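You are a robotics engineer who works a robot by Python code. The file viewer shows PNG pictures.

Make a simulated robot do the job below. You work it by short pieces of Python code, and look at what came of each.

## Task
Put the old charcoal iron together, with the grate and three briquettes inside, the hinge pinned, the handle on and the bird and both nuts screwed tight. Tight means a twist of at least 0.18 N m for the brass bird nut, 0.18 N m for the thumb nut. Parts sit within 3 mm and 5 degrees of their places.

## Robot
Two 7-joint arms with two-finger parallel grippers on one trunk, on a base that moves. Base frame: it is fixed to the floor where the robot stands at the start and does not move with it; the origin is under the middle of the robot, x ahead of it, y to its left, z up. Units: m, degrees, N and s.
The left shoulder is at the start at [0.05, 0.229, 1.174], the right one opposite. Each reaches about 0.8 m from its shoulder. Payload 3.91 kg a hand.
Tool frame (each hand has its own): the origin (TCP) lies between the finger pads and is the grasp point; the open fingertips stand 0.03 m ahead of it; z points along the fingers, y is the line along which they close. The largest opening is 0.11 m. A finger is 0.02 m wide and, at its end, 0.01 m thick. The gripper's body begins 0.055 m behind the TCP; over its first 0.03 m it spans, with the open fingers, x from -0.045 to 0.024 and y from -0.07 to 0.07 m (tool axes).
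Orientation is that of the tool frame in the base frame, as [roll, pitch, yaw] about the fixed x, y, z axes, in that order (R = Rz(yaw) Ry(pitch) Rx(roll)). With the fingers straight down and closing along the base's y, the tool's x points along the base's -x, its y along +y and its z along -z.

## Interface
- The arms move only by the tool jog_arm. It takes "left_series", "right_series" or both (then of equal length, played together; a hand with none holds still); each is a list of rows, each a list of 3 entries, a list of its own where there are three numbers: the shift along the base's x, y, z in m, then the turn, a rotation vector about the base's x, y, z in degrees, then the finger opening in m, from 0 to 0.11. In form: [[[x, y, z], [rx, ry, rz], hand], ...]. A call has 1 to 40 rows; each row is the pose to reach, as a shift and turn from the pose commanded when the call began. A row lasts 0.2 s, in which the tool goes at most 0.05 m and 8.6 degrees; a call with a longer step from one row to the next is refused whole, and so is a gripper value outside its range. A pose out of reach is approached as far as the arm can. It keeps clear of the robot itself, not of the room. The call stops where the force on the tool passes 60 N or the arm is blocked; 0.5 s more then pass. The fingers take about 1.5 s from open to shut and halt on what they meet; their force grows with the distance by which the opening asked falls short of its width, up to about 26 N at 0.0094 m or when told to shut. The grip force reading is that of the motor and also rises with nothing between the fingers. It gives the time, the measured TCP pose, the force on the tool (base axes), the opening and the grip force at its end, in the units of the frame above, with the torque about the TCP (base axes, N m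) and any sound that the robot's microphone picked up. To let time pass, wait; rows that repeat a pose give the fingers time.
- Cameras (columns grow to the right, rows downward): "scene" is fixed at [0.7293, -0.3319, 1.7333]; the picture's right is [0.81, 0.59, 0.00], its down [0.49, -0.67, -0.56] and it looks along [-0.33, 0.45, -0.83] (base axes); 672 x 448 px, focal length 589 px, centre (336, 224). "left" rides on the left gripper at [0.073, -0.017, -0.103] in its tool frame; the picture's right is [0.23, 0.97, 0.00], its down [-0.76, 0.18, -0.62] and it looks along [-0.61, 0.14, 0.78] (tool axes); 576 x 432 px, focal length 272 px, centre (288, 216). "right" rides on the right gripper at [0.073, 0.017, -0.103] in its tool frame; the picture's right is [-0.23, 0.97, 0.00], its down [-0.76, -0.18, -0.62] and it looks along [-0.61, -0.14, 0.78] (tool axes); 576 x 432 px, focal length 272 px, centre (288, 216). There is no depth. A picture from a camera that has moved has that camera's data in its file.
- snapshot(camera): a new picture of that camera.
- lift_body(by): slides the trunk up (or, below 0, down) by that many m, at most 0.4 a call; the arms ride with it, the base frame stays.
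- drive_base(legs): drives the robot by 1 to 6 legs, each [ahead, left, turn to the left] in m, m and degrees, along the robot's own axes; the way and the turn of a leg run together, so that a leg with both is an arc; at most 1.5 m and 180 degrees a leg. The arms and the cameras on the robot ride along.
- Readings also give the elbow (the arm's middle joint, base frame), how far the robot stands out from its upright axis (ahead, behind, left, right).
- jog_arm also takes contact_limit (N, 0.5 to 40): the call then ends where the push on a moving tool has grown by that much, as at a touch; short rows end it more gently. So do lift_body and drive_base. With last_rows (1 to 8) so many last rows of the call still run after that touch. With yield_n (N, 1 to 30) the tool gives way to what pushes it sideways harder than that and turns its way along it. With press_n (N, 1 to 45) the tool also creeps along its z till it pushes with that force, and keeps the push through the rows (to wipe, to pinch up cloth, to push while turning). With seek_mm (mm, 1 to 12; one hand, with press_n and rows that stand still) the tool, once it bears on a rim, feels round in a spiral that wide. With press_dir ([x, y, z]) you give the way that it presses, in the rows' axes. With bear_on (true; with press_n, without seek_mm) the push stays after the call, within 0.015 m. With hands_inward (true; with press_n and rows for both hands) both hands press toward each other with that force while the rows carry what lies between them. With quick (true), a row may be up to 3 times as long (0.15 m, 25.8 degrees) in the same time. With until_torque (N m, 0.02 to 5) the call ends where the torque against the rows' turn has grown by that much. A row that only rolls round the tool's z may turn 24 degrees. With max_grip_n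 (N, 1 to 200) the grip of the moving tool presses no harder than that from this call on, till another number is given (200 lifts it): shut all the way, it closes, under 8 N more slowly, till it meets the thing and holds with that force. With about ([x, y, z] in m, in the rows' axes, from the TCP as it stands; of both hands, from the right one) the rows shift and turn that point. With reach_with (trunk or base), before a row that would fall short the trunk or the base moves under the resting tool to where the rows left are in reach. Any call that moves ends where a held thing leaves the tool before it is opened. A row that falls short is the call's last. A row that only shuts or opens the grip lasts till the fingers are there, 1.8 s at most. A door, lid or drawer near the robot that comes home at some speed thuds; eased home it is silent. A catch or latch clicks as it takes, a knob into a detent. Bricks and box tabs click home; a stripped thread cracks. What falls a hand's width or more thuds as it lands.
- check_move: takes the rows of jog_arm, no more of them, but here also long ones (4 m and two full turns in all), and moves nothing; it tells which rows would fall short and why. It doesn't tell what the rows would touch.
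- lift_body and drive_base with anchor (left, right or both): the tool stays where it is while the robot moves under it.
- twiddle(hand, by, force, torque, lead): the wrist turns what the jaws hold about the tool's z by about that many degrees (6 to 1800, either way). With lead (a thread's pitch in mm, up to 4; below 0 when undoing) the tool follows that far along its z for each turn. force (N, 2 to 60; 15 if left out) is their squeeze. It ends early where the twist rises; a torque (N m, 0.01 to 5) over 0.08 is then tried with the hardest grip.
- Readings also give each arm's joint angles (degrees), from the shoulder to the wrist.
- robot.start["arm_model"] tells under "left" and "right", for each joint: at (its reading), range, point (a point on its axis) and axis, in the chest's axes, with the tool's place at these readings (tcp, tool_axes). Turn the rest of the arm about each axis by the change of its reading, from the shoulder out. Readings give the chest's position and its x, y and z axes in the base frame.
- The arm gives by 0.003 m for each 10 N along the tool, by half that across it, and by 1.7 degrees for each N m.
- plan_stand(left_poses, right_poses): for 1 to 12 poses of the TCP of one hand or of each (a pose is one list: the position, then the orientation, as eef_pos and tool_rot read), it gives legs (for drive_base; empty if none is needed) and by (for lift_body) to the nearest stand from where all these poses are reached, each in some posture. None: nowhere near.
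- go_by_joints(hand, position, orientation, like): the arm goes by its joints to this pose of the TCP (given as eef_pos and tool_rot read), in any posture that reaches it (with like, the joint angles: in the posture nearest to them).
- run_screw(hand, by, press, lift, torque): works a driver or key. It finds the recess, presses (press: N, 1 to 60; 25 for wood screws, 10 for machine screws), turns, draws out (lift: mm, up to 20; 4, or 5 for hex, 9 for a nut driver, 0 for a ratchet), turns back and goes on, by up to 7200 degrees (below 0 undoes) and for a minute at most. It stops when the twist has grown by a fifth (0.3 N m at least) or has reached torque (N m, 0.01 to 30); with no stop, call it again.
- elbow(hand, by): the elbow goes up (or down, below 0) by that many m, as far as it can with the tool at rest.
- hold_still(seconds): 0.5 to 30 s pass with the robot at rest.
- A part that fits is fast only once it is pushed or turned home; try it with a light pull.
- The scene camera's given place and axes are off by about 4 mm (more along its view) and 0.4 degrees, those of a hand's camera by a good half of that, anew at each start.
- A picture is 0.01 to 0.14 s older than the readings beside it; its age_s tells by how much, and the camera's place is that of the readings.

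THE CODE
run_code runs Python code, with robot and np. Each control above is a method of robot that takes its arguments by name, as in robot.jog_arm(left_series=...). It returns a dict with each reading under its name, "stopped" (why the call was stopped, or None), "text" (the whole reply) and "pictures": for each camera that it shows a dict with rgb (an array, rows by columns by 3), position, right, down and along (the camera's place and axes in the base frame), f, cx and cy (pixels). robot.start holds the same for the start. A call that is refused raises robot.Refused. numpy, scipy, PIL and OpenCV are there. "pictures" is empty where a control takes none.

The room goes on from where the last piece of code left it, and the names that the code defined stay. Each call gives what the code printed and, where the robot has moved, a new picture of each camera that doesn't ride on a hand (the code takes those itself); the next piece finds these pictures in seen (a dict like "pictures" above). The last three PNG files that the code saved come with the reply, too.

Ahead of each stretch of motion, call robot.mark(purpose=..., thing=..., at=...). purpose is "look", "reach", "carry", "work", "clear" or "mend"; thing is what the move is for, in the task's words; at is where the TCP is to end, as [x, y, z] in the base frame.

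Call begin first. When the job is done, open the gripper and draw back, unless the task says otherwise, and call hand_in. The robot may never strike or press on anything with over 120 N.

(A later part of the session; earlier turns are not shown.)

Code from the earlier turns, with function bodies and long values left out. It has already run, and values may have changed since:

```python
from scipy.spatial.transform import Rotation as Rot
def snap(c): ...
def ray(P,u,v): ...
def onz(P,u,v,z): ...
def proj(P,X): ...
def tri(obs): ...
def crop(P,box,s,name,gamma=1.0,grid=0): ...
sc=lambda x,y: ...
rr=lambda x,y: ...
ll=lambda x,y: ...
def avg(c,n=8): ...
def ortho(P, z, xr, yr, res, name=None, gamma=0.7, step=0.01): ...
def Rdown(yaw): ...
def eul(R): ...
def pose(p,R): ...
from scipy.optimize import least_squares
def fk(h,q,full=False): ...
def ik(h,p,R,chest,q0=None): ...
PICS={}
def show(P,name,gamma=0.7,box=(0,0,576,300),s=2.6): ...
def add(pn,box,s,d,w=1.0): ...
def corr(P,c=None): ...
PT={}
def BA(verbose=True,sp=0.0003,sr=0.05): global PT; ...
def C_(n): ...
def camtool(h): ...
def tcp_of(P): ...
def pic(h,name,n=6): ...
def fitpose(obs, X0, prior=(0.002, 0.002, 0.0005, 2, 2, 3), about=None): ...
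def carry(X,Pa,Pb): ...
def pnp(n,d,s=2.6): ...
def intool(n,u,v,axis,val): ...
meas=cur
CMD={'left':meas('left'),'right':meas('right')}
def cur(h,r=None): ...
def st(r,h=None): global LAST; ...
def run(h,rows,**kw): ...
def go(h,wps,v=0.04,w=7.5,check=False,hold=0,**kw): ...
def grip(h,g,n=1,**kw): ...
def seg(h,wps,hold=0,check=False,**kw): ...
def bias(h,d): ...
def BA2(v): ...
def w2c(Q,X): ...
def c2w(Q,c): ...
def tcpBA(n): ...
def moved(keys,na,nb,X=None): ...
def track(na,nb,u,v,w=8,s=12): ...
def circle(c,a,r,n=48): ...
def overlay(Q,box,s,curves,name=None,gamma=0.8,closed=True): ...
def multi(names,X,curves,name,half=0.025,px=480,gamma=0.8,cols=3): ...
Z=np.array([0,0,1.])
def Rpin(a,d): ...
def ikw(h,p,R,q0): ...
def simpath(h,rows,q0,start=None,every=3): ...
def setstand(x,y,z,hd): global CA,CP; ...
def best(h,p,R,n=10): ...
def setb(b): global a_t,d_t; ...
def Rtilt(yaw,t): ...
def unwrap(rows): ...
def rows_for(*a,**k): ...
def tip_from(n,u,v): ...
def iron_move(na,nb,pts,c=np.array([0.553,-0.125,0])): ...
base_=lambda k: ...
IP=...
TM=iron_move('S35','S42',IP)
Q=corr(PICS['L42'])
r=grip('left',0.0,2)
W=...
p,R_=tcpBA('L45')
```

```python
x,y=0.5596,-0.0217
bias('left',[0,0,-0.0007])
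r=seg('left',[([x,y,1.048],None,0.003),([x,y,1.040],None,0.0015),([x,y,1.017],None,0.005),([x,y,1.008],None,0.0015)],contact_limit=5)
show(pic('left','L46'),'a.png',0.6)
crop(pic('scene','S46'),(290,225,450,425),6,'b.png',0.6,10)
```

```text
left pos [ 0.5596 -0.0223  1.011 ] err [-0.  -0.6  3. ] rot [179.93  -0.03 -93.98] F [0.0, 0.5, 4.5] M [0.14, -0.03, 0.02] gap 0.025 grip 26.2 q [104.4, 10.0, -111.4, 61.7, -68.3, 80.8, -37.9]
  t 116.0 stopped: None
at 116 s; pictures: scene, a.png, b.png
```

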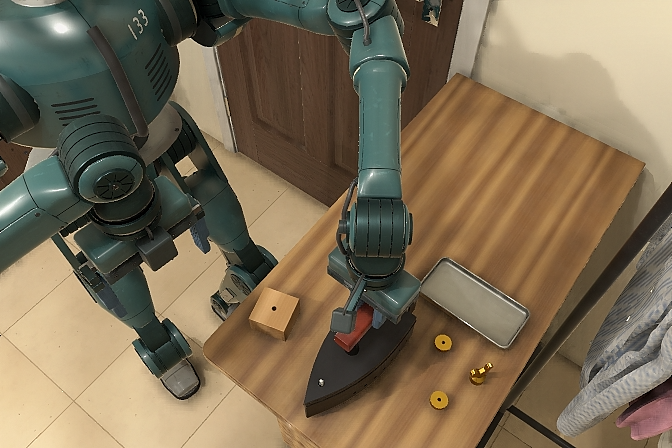

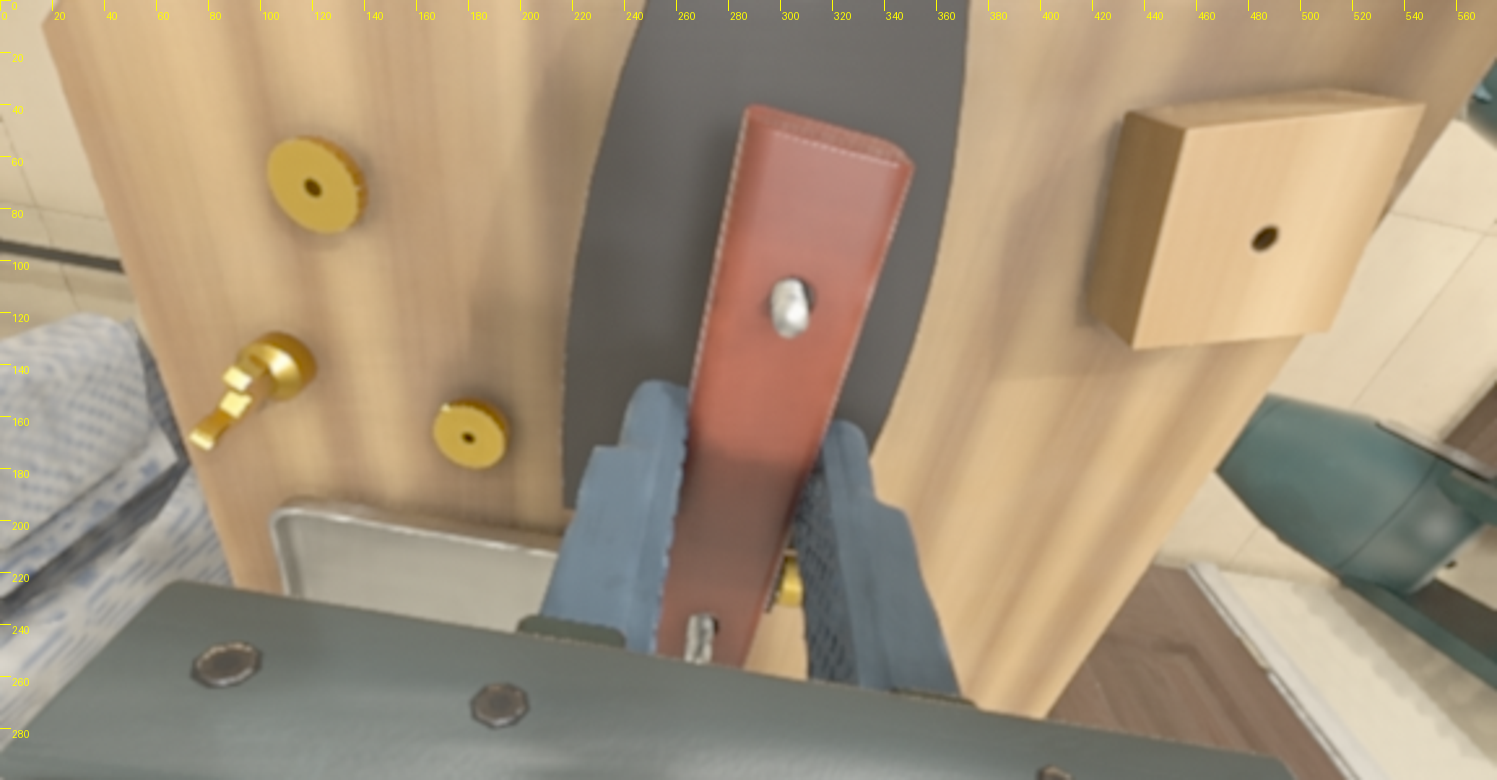

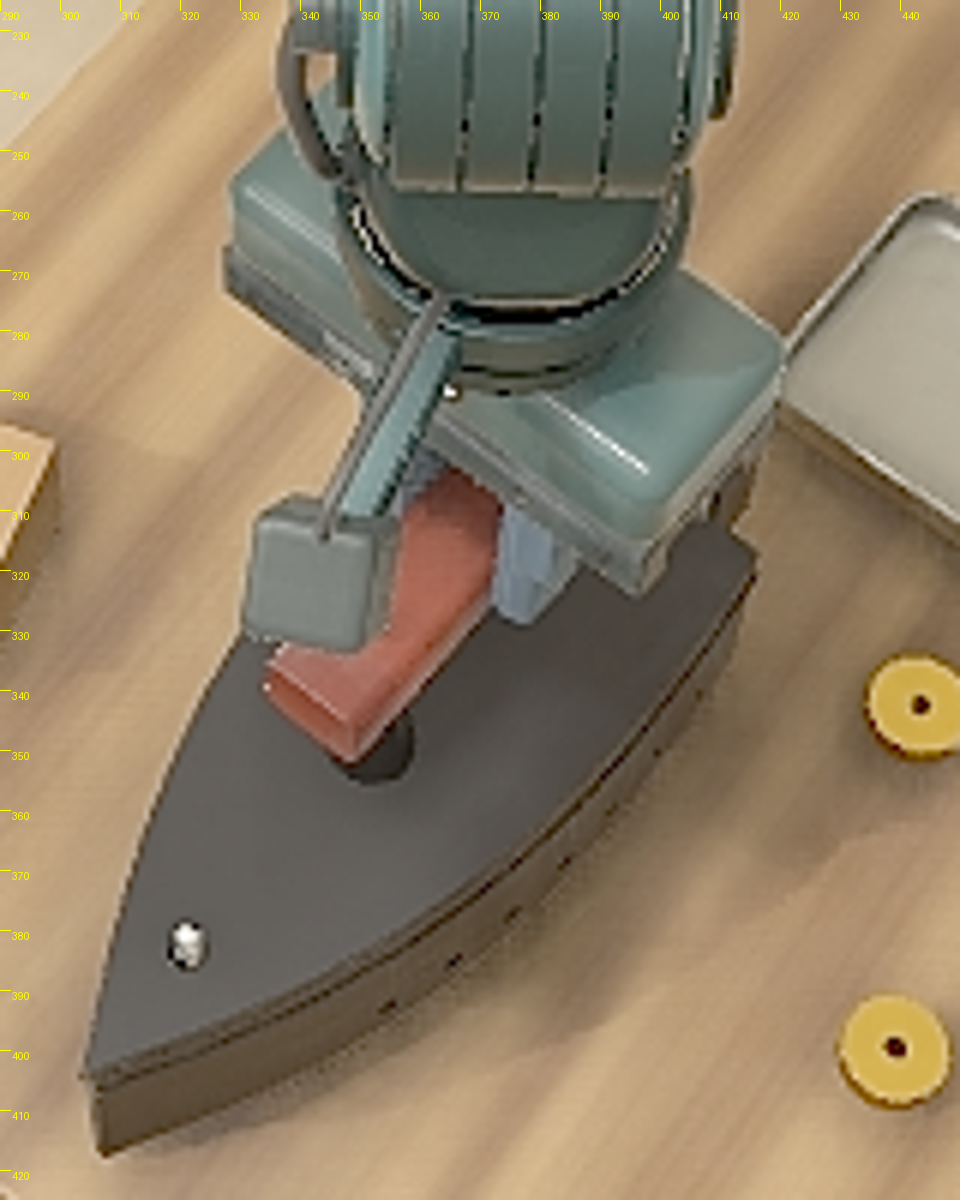

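```python
add('L46',(0,0),2.6,{'n2':(312,187),'n1':(468,438)},2)
add('L46',(0,0),2.6,{'blkB':(1186,130),'blkA':(1427,104),'blkC':(1134,350)},0.7)
add('L25',(0,0),2.6,{'n2':(56,47),'n1':(359.5,464),'q2':(803,279),'hh1':(1241,608),'blkC':(1423,347)})
# bird: head top face corners, tail corners
add('L24',(0,85),12,{'bh1':(265,402),'bh2':(338,326),'bh3':(474,412),'bh4':(405,495),'bt1':(103,783),'bt2':(237,872),'bb1':(315,594),'bb2':(432,658)})
add('L20',(25,125),13,{'bh1':(340,518),'bh2':(408,447),'bh3':(523,520),'bh4':(463,591),'bt1':(163,838),'bt2':(280,912),'bb1':(355,653),'bb2':(457,714)})
BA2(['bh1','bh2','bh3','bh4','bt1','bt2','bb1','bb2','n1','n2'])
c=np.array([0.7235,0.0335,0])
cv=[circle(c+Z*0.8605,Z,0.012),circle(c+Z*0.8725,Z,0.012),circle(c+Z*0.878,Z,0.006)]+[PT[k] for k in ['bh1','bh2','bh3','bh4','bt1','bt2','bb1','bb2']]
multi(['L24','L20','L46','L2','L28','S0'],c+Z*0.885,cv,'a.png',half=0.035,px=520)
```

```text
rms 0.30660523145488056 fg [-0.0004  0.0006 -0.0007] fres [ 0.4  0.   0.9  0.1 -0.3  0.7 -0.3  0.2 -0.3 -0.7 -0.2 -0.2  0.  -0.2 -0.1  0.  -0.3  0.2  0.5  0.4 -1.  -0.1 -0.2  0.1]
left [0.48 0.89 1.62] [ 0.    0.22 -0.15] sd [0.18 0.38 0.43] [0.05 0.05 0.05]
right [0.73 2.24 2.12] [-0.19  0.05  0.15] sd [1.11 1.33 1.32] [0.17 0.14 0.13]
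scene [-1.32 -3.03  2.1 ] [-0.38 -0.08 -0.14] sd [1.73 1.88 1.38] [0.11 0.11 0.07]
  out ('L2', 'l1bi') [-0.3 -1.1]
  out ('L2', 'l2fi') [-0.9 -0.8]
  out ('L1', 'ci3') [-1.2 -0. ]
  out ('S0', 'l2fi') [ 0.1 -1. ]
  out ('R0', 'b1') [-1.   0.4]
  out ('L6', 'ci1') [-1.2  0.1]
  out ('L9', 'l2fi') [-0.5  1.7]
  out ('L10', 'ci2') [ 0.2 -1.1]
  out ('L9', 'q1') [-0.3  1. ]
  out ('L12', 'blkC') [-1.  -0.1]
  out ('L16', 'pin') [-0.2 -1.1]
  out ('L1', 'hole1o') [ 1.6 -0.6]
bh1 [0.7174 0.0243 0.904 ]
bh2 [0.7146 0.0209 0.9014]
bh3 [0.7097 0.0244 0.9014]
bh4 [0.7129 0.0285 0.9033]
bt1 [0.7332 0.0473 0.9054]
bt2 [0.7287 0.0519 0.9051]
bb1 [0.7266 0.0394 0.8957]
bb2 [0.7206 0.0415 0.8971]
n1 [0.6537 0.052  0.8728]
n2 [ 0.6938 -0.0284  0.8729]
at 116 s; pictures: a.png
```

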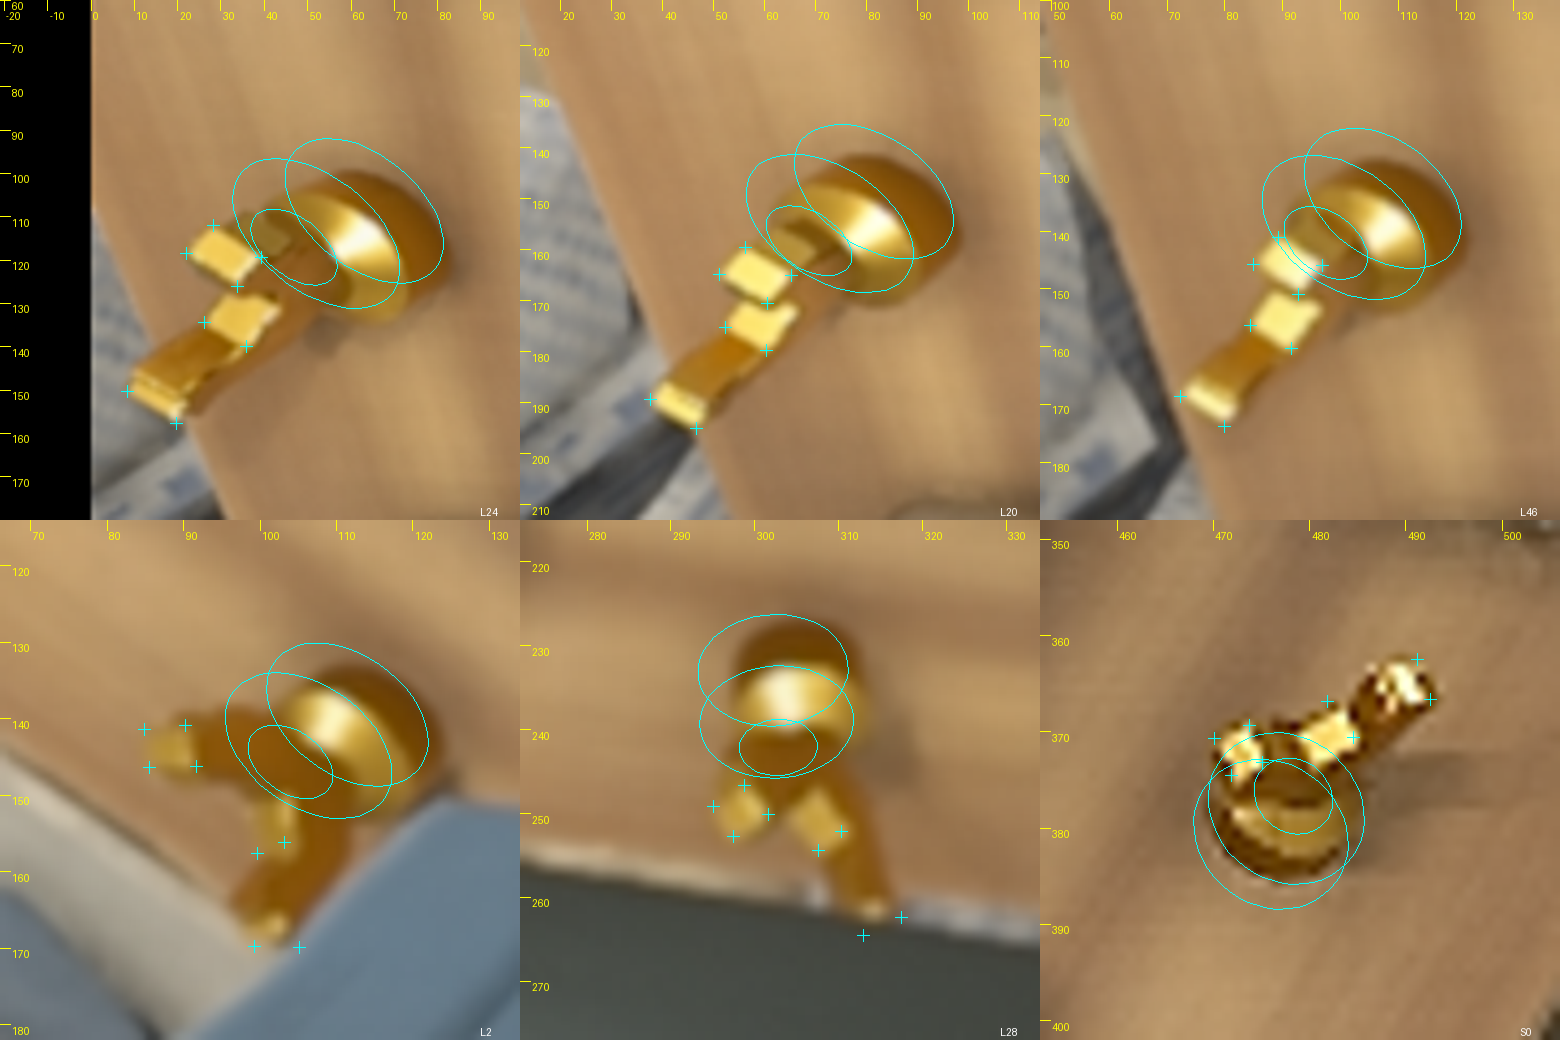

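```python
BC=np.array([0.7220,0.0358,0])
cv=[circle(BC+Z*0.8605,Z,0.0105),circle(BC+Z*0.8725,Z,0.0105),circle(BC+Z*0.877,Z,0.005)]
multi(['L24','L25','L46','L2','L28','S0'],BC+Z*0.882,cv,'a.png',half=0.03,px=520)
for k,nm,vs in (('n1','b.png',['L24','L25','L21','L2','L14','S0']),('n2','c.png',['L21','L20','L17','L2','L28','S0'])):
    c=np.r_[PT[k][:2],0]
    multi(vs,c+Z*0.868,[circle(c+Z*0.8728,Z,0.014),circle(c+Z*0.8728,Z,0.0025),circle(c+Z*0.8658,Z,0.014),circle(c+Z*0.8605,Z,0.007)],nm,half=0.025,px=480)
```

```text
at 116 s; pictures: a.png, b.png, c.png
```

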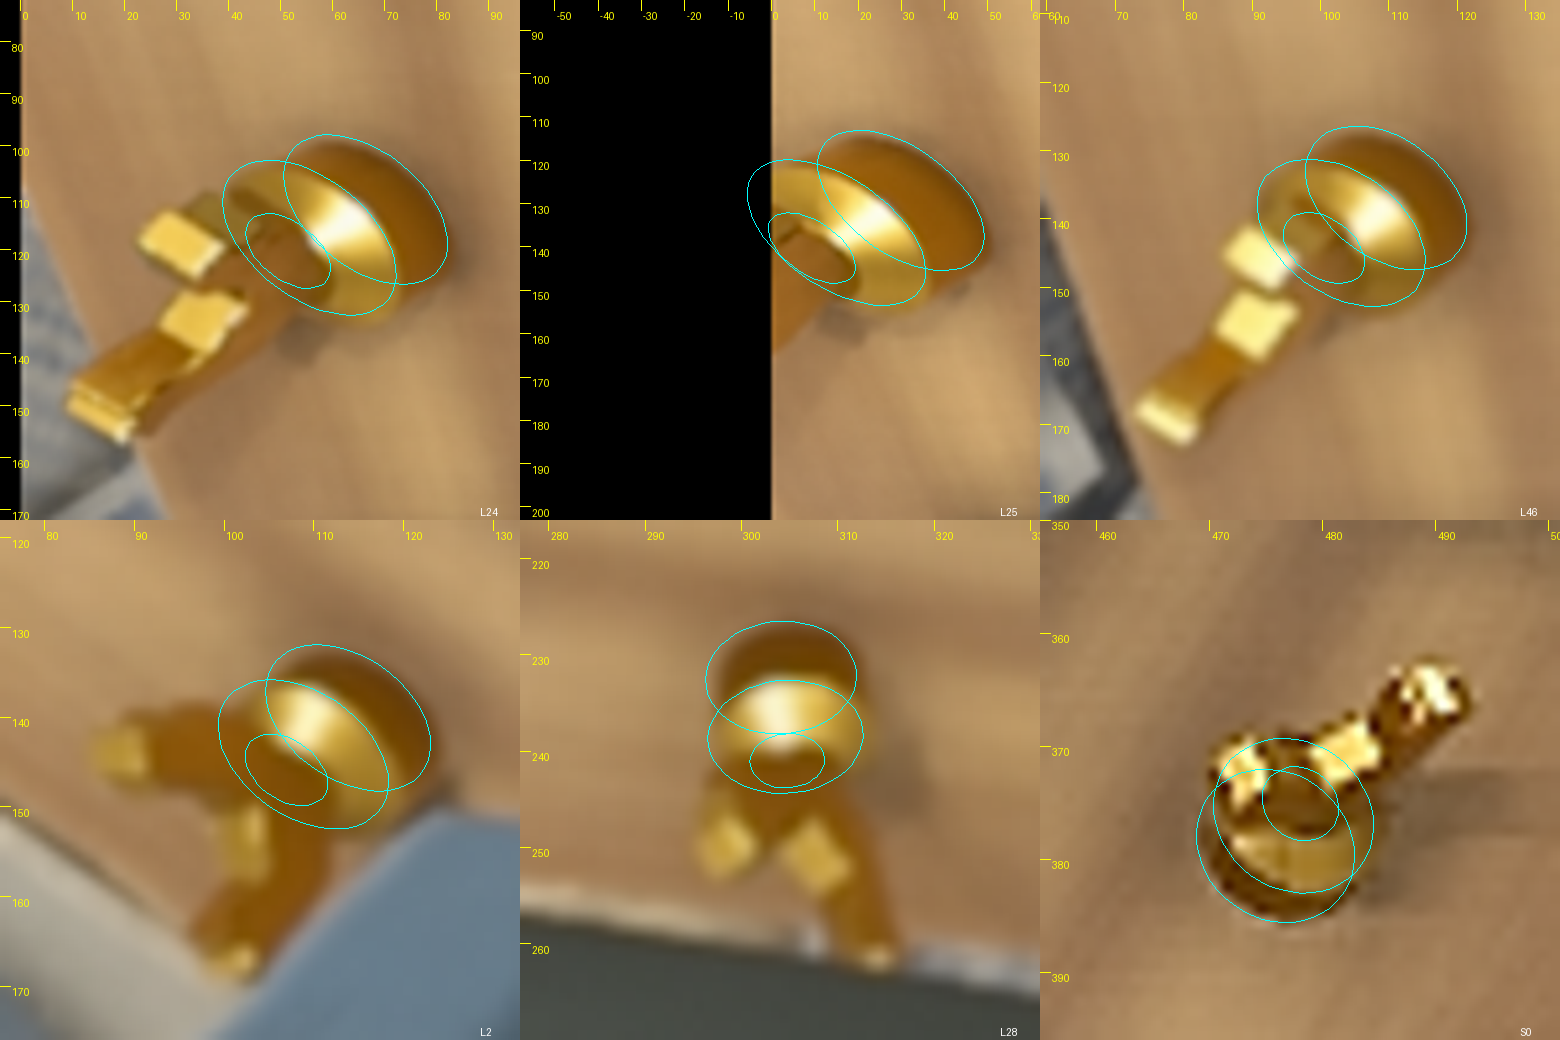

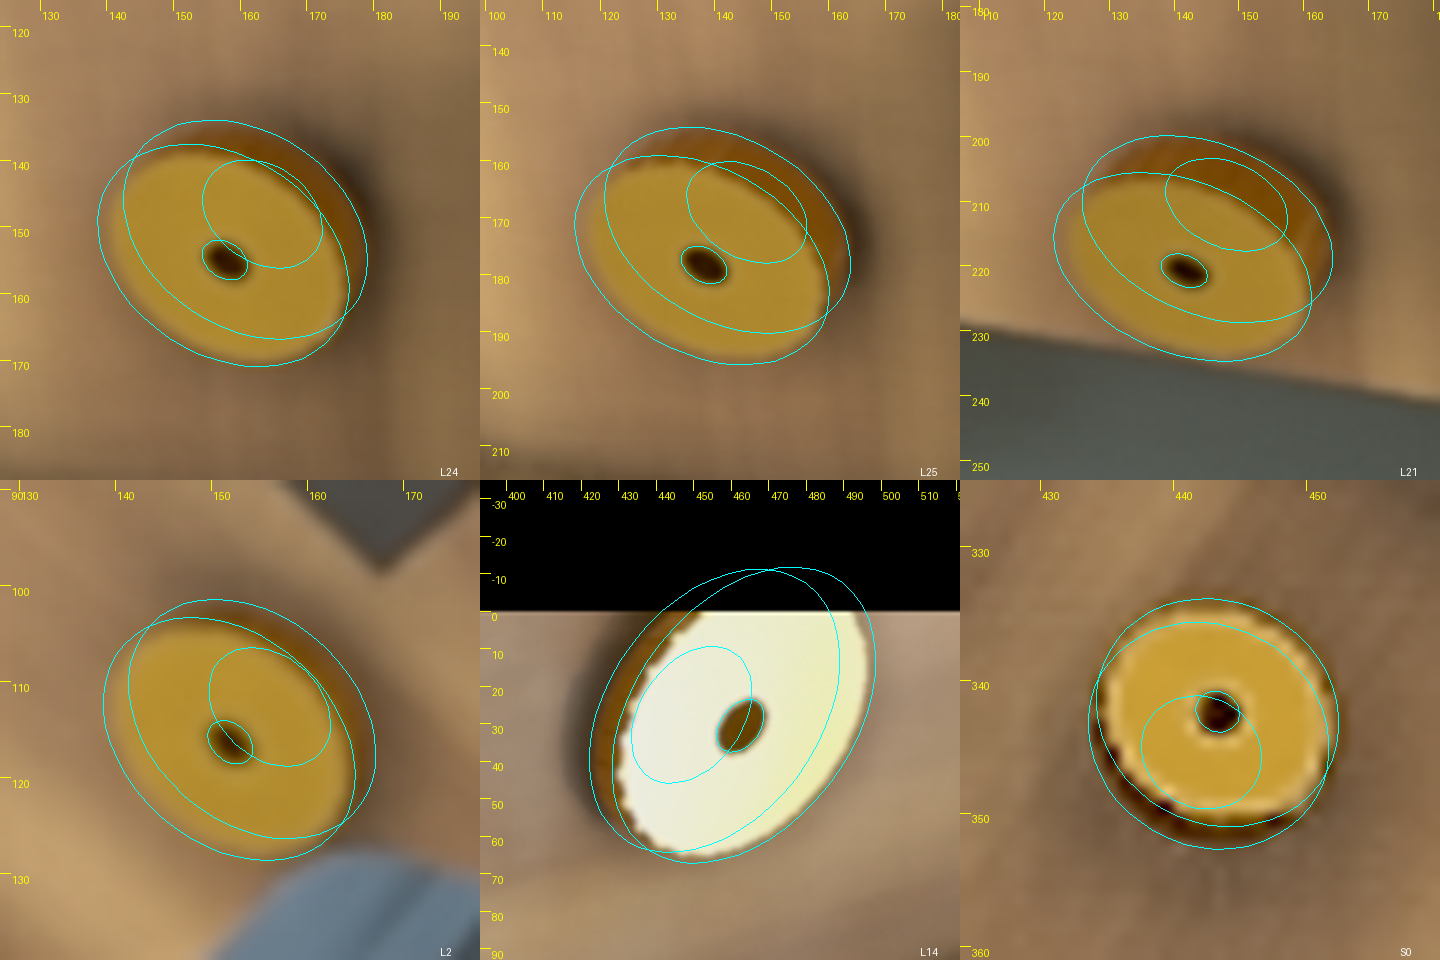

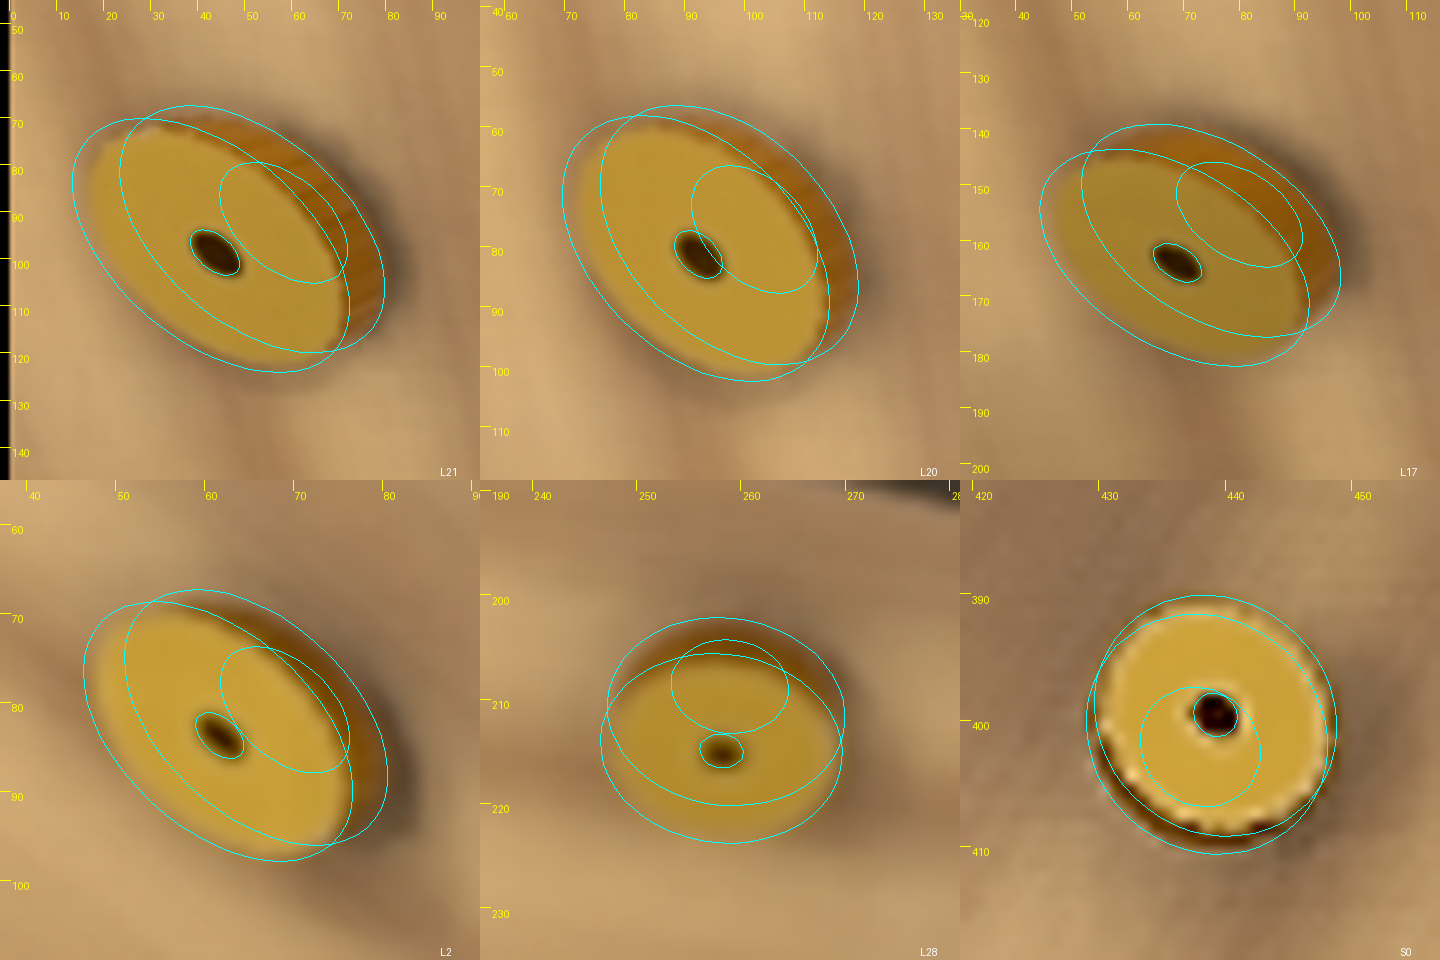

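```python
BC=np.array([0.7218,0.0364,0])
robot.mark(purpose='clear',thing='handle',at=[0.5596,-0.0217,1.055])
r=run('left',[[[0,0,0.0015],[0,0,0],0.036]]*2)
p=CMD['left'][0]
go('left',[([p[0],p[1],1.04],None,0.036),([p[0]+0.015,p[1]+0.01,1.06],Rdown(82),0.036)],v=0.025)
show(pic('left','L47'),'a.png',0.6)
robot.mark(purpose='reach',thing='brass bird nut',at=[0.7218,0.0364,0.910])
r=robot.drive_base(legs=[[0.04,0.008,-22]],anchor='left')
CMD['right']=meas('right');st(r);print(r['robot x, y, heading'],r['left_eef_pos'])
CA=np.array(r['chest axes']).T;CP=np.array(r['chest position'])
show(pic('left','L48'),'b.png',0.6)
```

```text
left pos [ 0.5589 -0.0223  1.0107] err [-0.7 -0.6  1.2] rot [179.95  -0.08 -94.05] F [-0.3, -0.3, -0.5] M [-0.01, 0.02, -0.03] gap 0.0361 grip 0.0 q [104.3, 10.0, -111.5, 61.9, -68.3, 80.6, -37.8]
  t 116.7 stopped: None
left pos [ 0.5747 -0.0131  1.0625] err [ 0.1 -1.4  2.5] rot [-179.98   -0.03  -98.06] F [-0.1, 0.4, 0.0] M [0.0, 0.0, 0.01] gap 0.0361 grip 0.1 q [108.3, 9.1, -110.5, 55.6, -65.1, 86.4, -46.7]
  t 118.0 stopped: None
left pos [ 0.5742 -0.0117  1.0613] err [-0.4  0.   1.3] rot [-180.     -0.14  -97.96] F [0.2, 0.1, -0.2] M [-0.02, -0.01, 0.0] gap 0.0361 grip 0.2 q [121.1, 49.4, -118.0, 97.5, -70.8, 84.1, -25.2]
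right pos [ 0.306  -0.3115  1.1418] err [0. 0. 0.] rot [179.9    0.04 149.2 ] F [-0.2, -0.2, -0.3] M [-0.01, 0.0, 0.0] gap 0.1099 grip 0.2 q [100.4, 35.9, -72.4, 107.1, -74.1, 109.7, -104.5]
  t 121.8 stopped: None
[0.0323, 0.0005, -30.5] [0.5726, -0.0109, 1.0629]
at 122 s; pictures: scene, a.png, b.png
```

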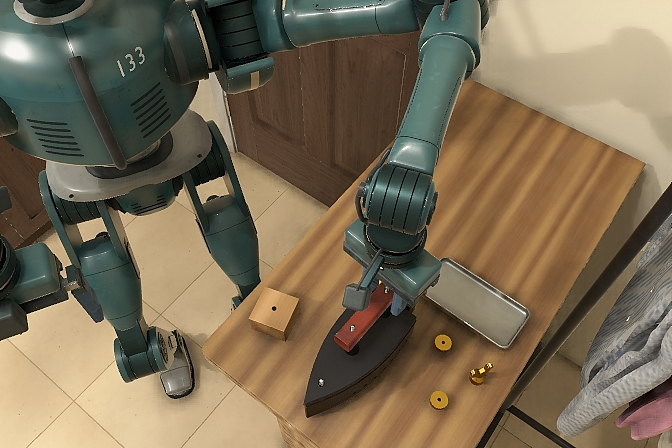

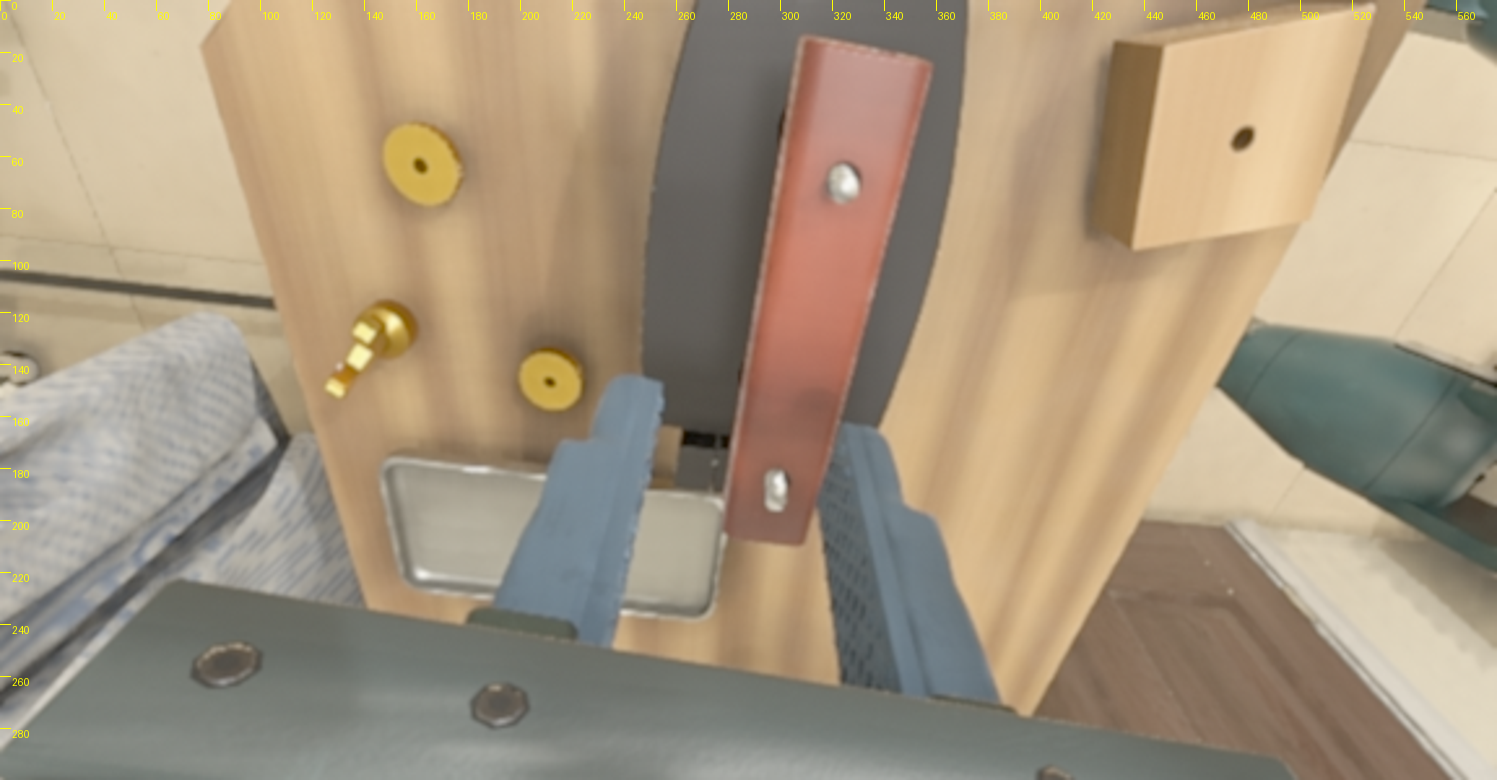

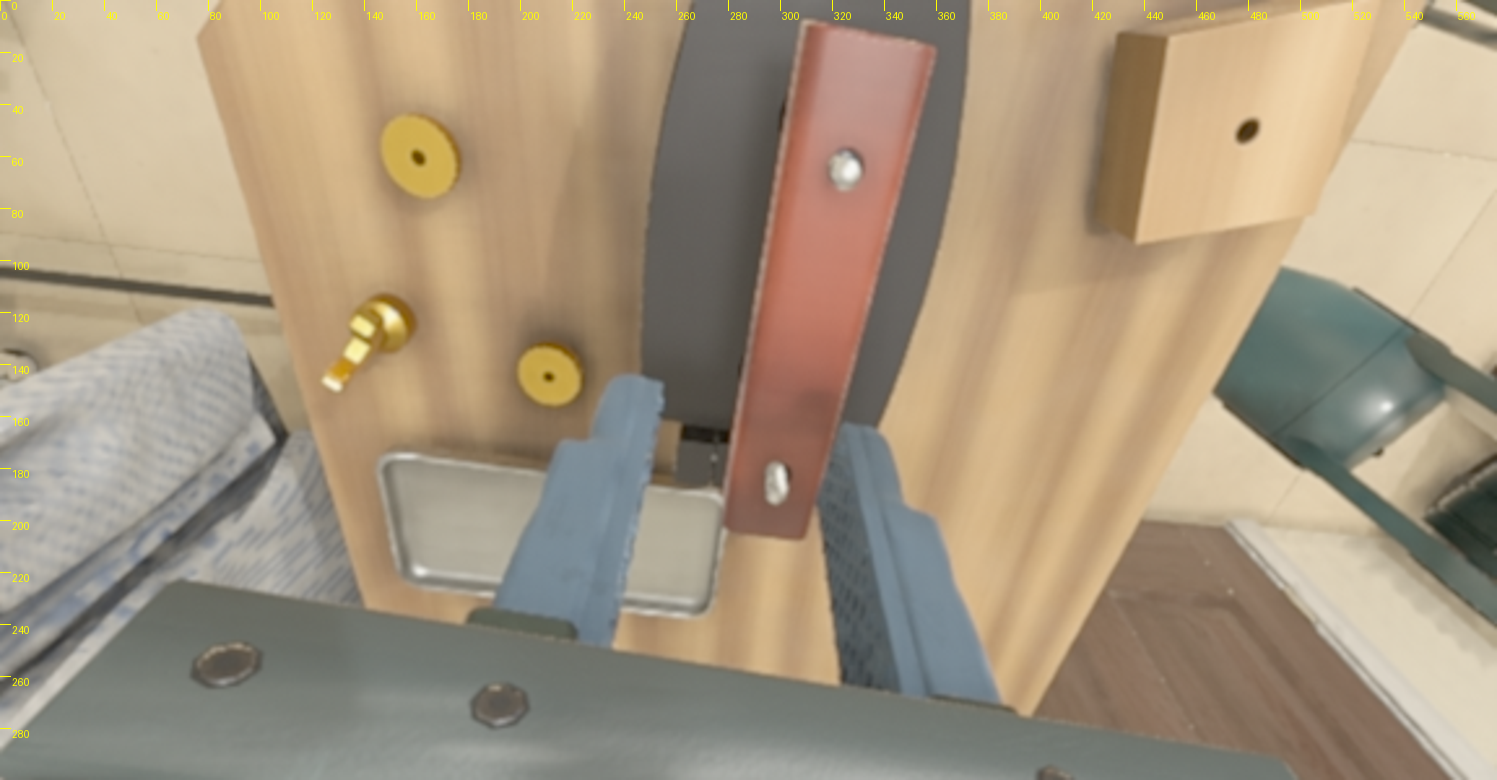

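```python
add('L47',(0,0),2.6,{'n2':(420,165),'n1':(549.5,382),'bkh':(1242,138)},2);add('L48',(0,0),2.6,{'n2':(418,157.5),'n1':(548.5,377),'bkh':(1247,130)},2)
add('L45',(0,0),2.6,{'bkh':(1196,209)},2);add('L46',(0,0),2.6,{'bkh':(1265,238)},2)
bias('left',[-0.0005,0,0.001])
W=[([0.65,0.012,1.05],Rdown(68),0.03),([BC[0]-0.004,BC[1]-0.001,0.975],Rdown(55.4),0.028),([BC[0],BC[1],0.945],Rdown(55.4),0.028)]
go('left',W,v=0.03)
pic('left','L49');show(PICS['L49'],'a.png')
cvb=lambda c,z0=0.8605:[circle(c+Z*z0,Z,0.010),circle(c+Z*(z0+0.012),Z,0.010)]
overlay(C_('L49'),(235,85,345,195),10,cvb(BC),'b.png')
```

```text
left pos [0.7226 0.0376 0.9472] err [0.8 1.2 2.2] rot [-179.97   -0.19 -124.54] F [0.2, 0.1, 0.0] M [0.0, 0.0, -0.02] gap 0.0267 grip 0.1 q [100.0, 43.0, -117.9, 59.2, -72.4, 76.0, -81.7]
  t 124.0 stopped: None
at 124 s; pictures: scene, a.png, b.png
```

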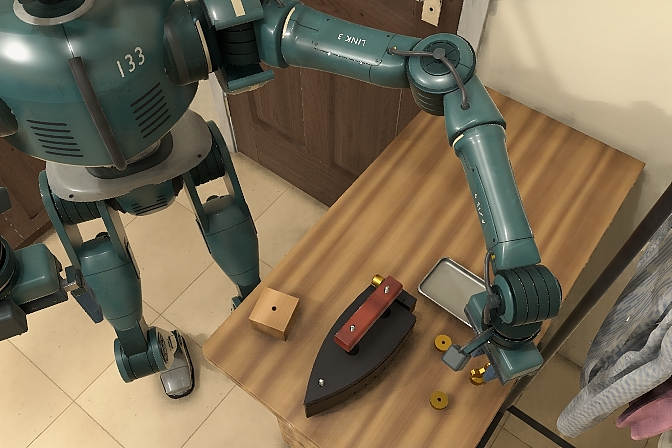

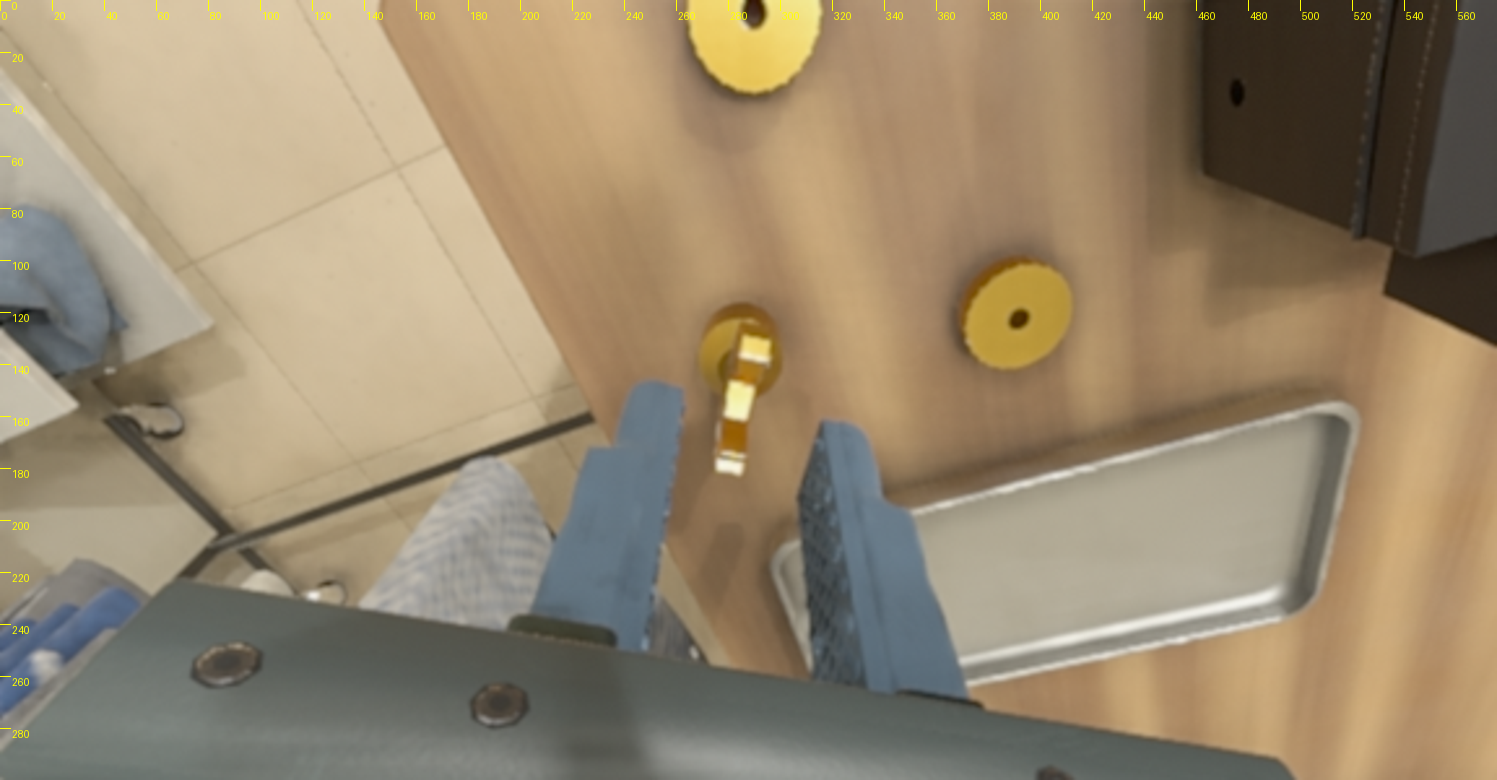

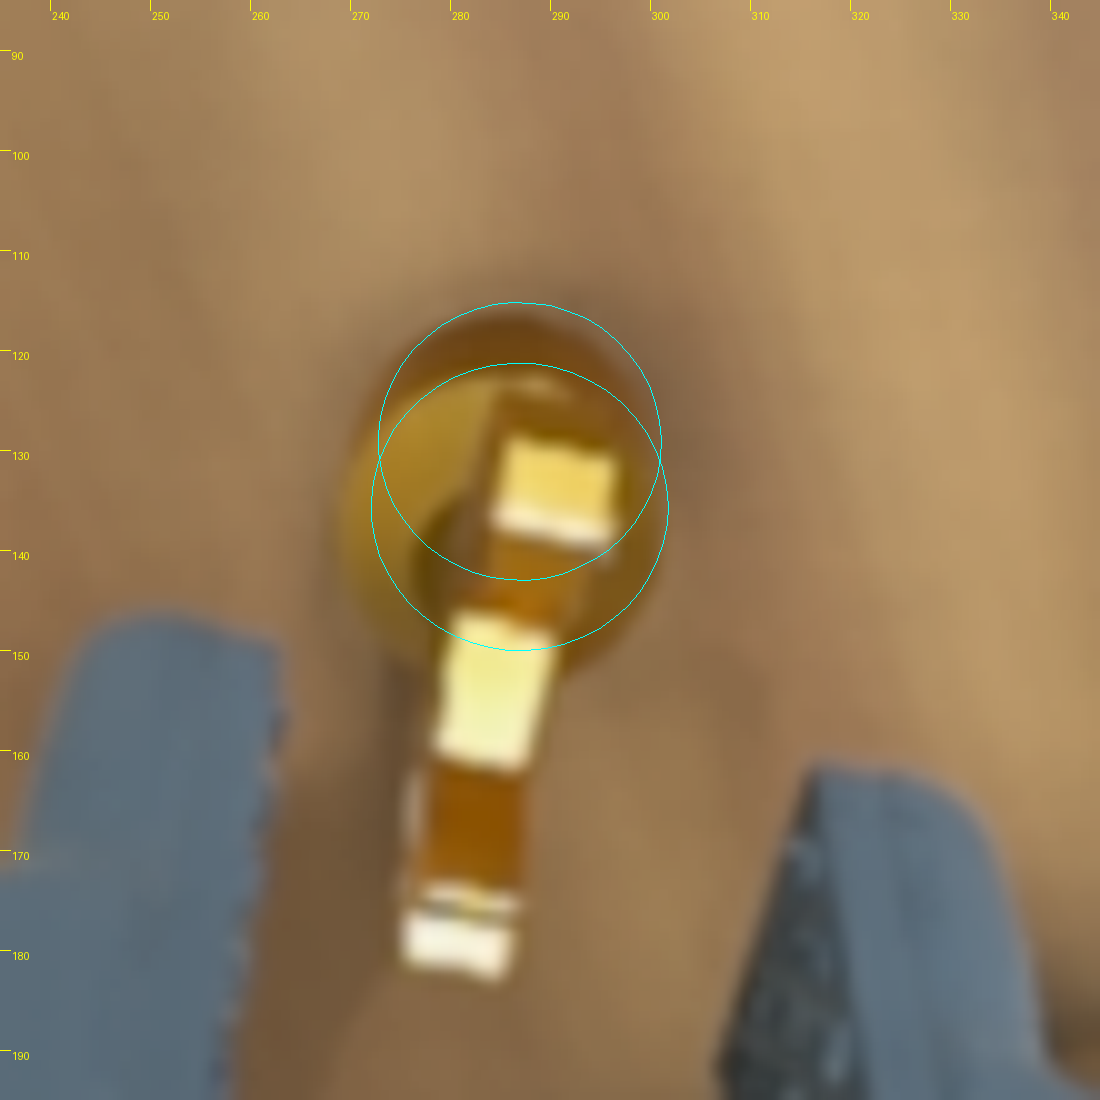

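```python
add('L49',(0,0),2.6,{'n1':(1018.5,318.5),'n2':(754,13)},1.5)
add('L49',(235,85),10,{'bh1':(495,528),'bh2':(505,437),'bh3':(617,457),'bh4':(610,548),'bt1':(404,964),'bt2':(502,982),'bb1':(435,755),'bb2':(524,774)})
import io,contextlib
def BAq(v=None):
    with contextlib.redirect_stdout(io.StringIO()): BA2(False)
    for k in (v or []): print(k,PT[k])
BAq(['bh1','bh2','bh3','bh4','bt1','bt2','bb1','bb2','n1','n2'])
def fitcircle(obs,x0,fixz=None,fixr=None):
    def f(x):
        z=x[2] if fixz is None else fixz;r=x[3] if fixr is None else fixr
        return np.r_[[np.linalg.norm(onz(Q,u,v,z)[:2]-x[:2])-r for Q,u,v in obs],(x-x0)*1e-3]*1000
    s=least_squares(f,x0,x_scale=0.001);print(s.x,s.fun[:-4].round(1));return s.x
ob=[(C_('L49'),235+x/10,85+y/10) for x,y in [(338,525),(347,590),(400,662),(560,682),(640,610),(665,530),(470,380),(400,412)]]
ob+=[(C_('L24'),x/12,85+y/12) for x,y in [(620,232),(750,280),(835,375),(878,490),(865,570),(800,600),(520,250)]]
ob+=[(C_('L20'),25+x/13,125+y/13) for x,y in [(600,285),(735,330),(820,410),(857,510),(830,580),(750,607),(490,330)]]
xb=fitcircle(ob,np.array([0.7218,0.0364,0.8725,0.011]))
p,R_=tcpBA('L49');print(p,CMD['left'][0],np.round(eul(R_),2),R_.inv().apply(xb[:3]-p))
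d=(PT['bt1']+PT['bt2'])/2-(PT['bh2']+PT['bh3'])/2;print(np.degrees(np.arctan2(d[1],d[0])))
```

```text
bh1 [0.7178 0.0246 0.9037]
bh2 [0.7159 0.0215 0.9   ]
bh3 [0.7104 0.0247 0.9006]
bh4 [0.7122 0.0279 0.9044]
bt1 [0.7329 0.0471 0.9059]
bt2 [0.7277 0.0509 0.9062]
bb1 [0.7283 0.0406 0.8939]
bb2 [0.7236 0.0438 0.894 ]
n1 [0.6538 0.052  0.8727]
n2 [ 0.694  -0.0284  0.8727]
[0.723  0.038  0.871  0.0111] [-0.1  0.   0.2  0.1 -0.2  0.2  0.  -0.1  0.1  0.6 -0.2 -0.5  0.1 -0.  -0.3  0.   0.2 -0.  -0.2  0.   0.3 -0.2]
[0.7217 0.0373 0.947 ] [0.7218 0.0364 0.945 ] [-179.98   -0.21 -124.55] [-0.0016 -0.0007  0.076 ]
56.51725618865221
at 124 s; pictures: none, as the robot has not moved
```

```python
bias('left',[0,0.0005,0.0015])
go('left',[([0.7229,0.0375,0.93],Rdown(56.3)),([0.7229,0.0375,0.9095],None)],v=0.012)
pic('left','L50');show(PICS['L50'],'a.png')
P=PICS['L50']
tc=lambda P,z,r,xy=(0,0):circle(P['tp']+P['tR'].apply([xy[0],xy[1],z]),P['tR'].apply([0,0,1]),r)
overlay(corr(P),(235,115,345,225),10,[tc(P,0.0385,0.011),tc(P,0.049,0.010)],'b.png')
```

```text
left pos [0.7222 0.0377 0.9092] err [-0.7  0.2 -0.3] rot [-179.92   -0.05 -123.94] F [-0.5, -0.1, 0.1] M [0.0, -0.02, 0.05] gap 0.0267 grip 0.0 q [95.6, 42.4, -117.8, 58.1, -73.1, 72.0, -81.4]
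  t 125.4 stopped: None
at 125 s; pictures: scene, a.png, b.png
```

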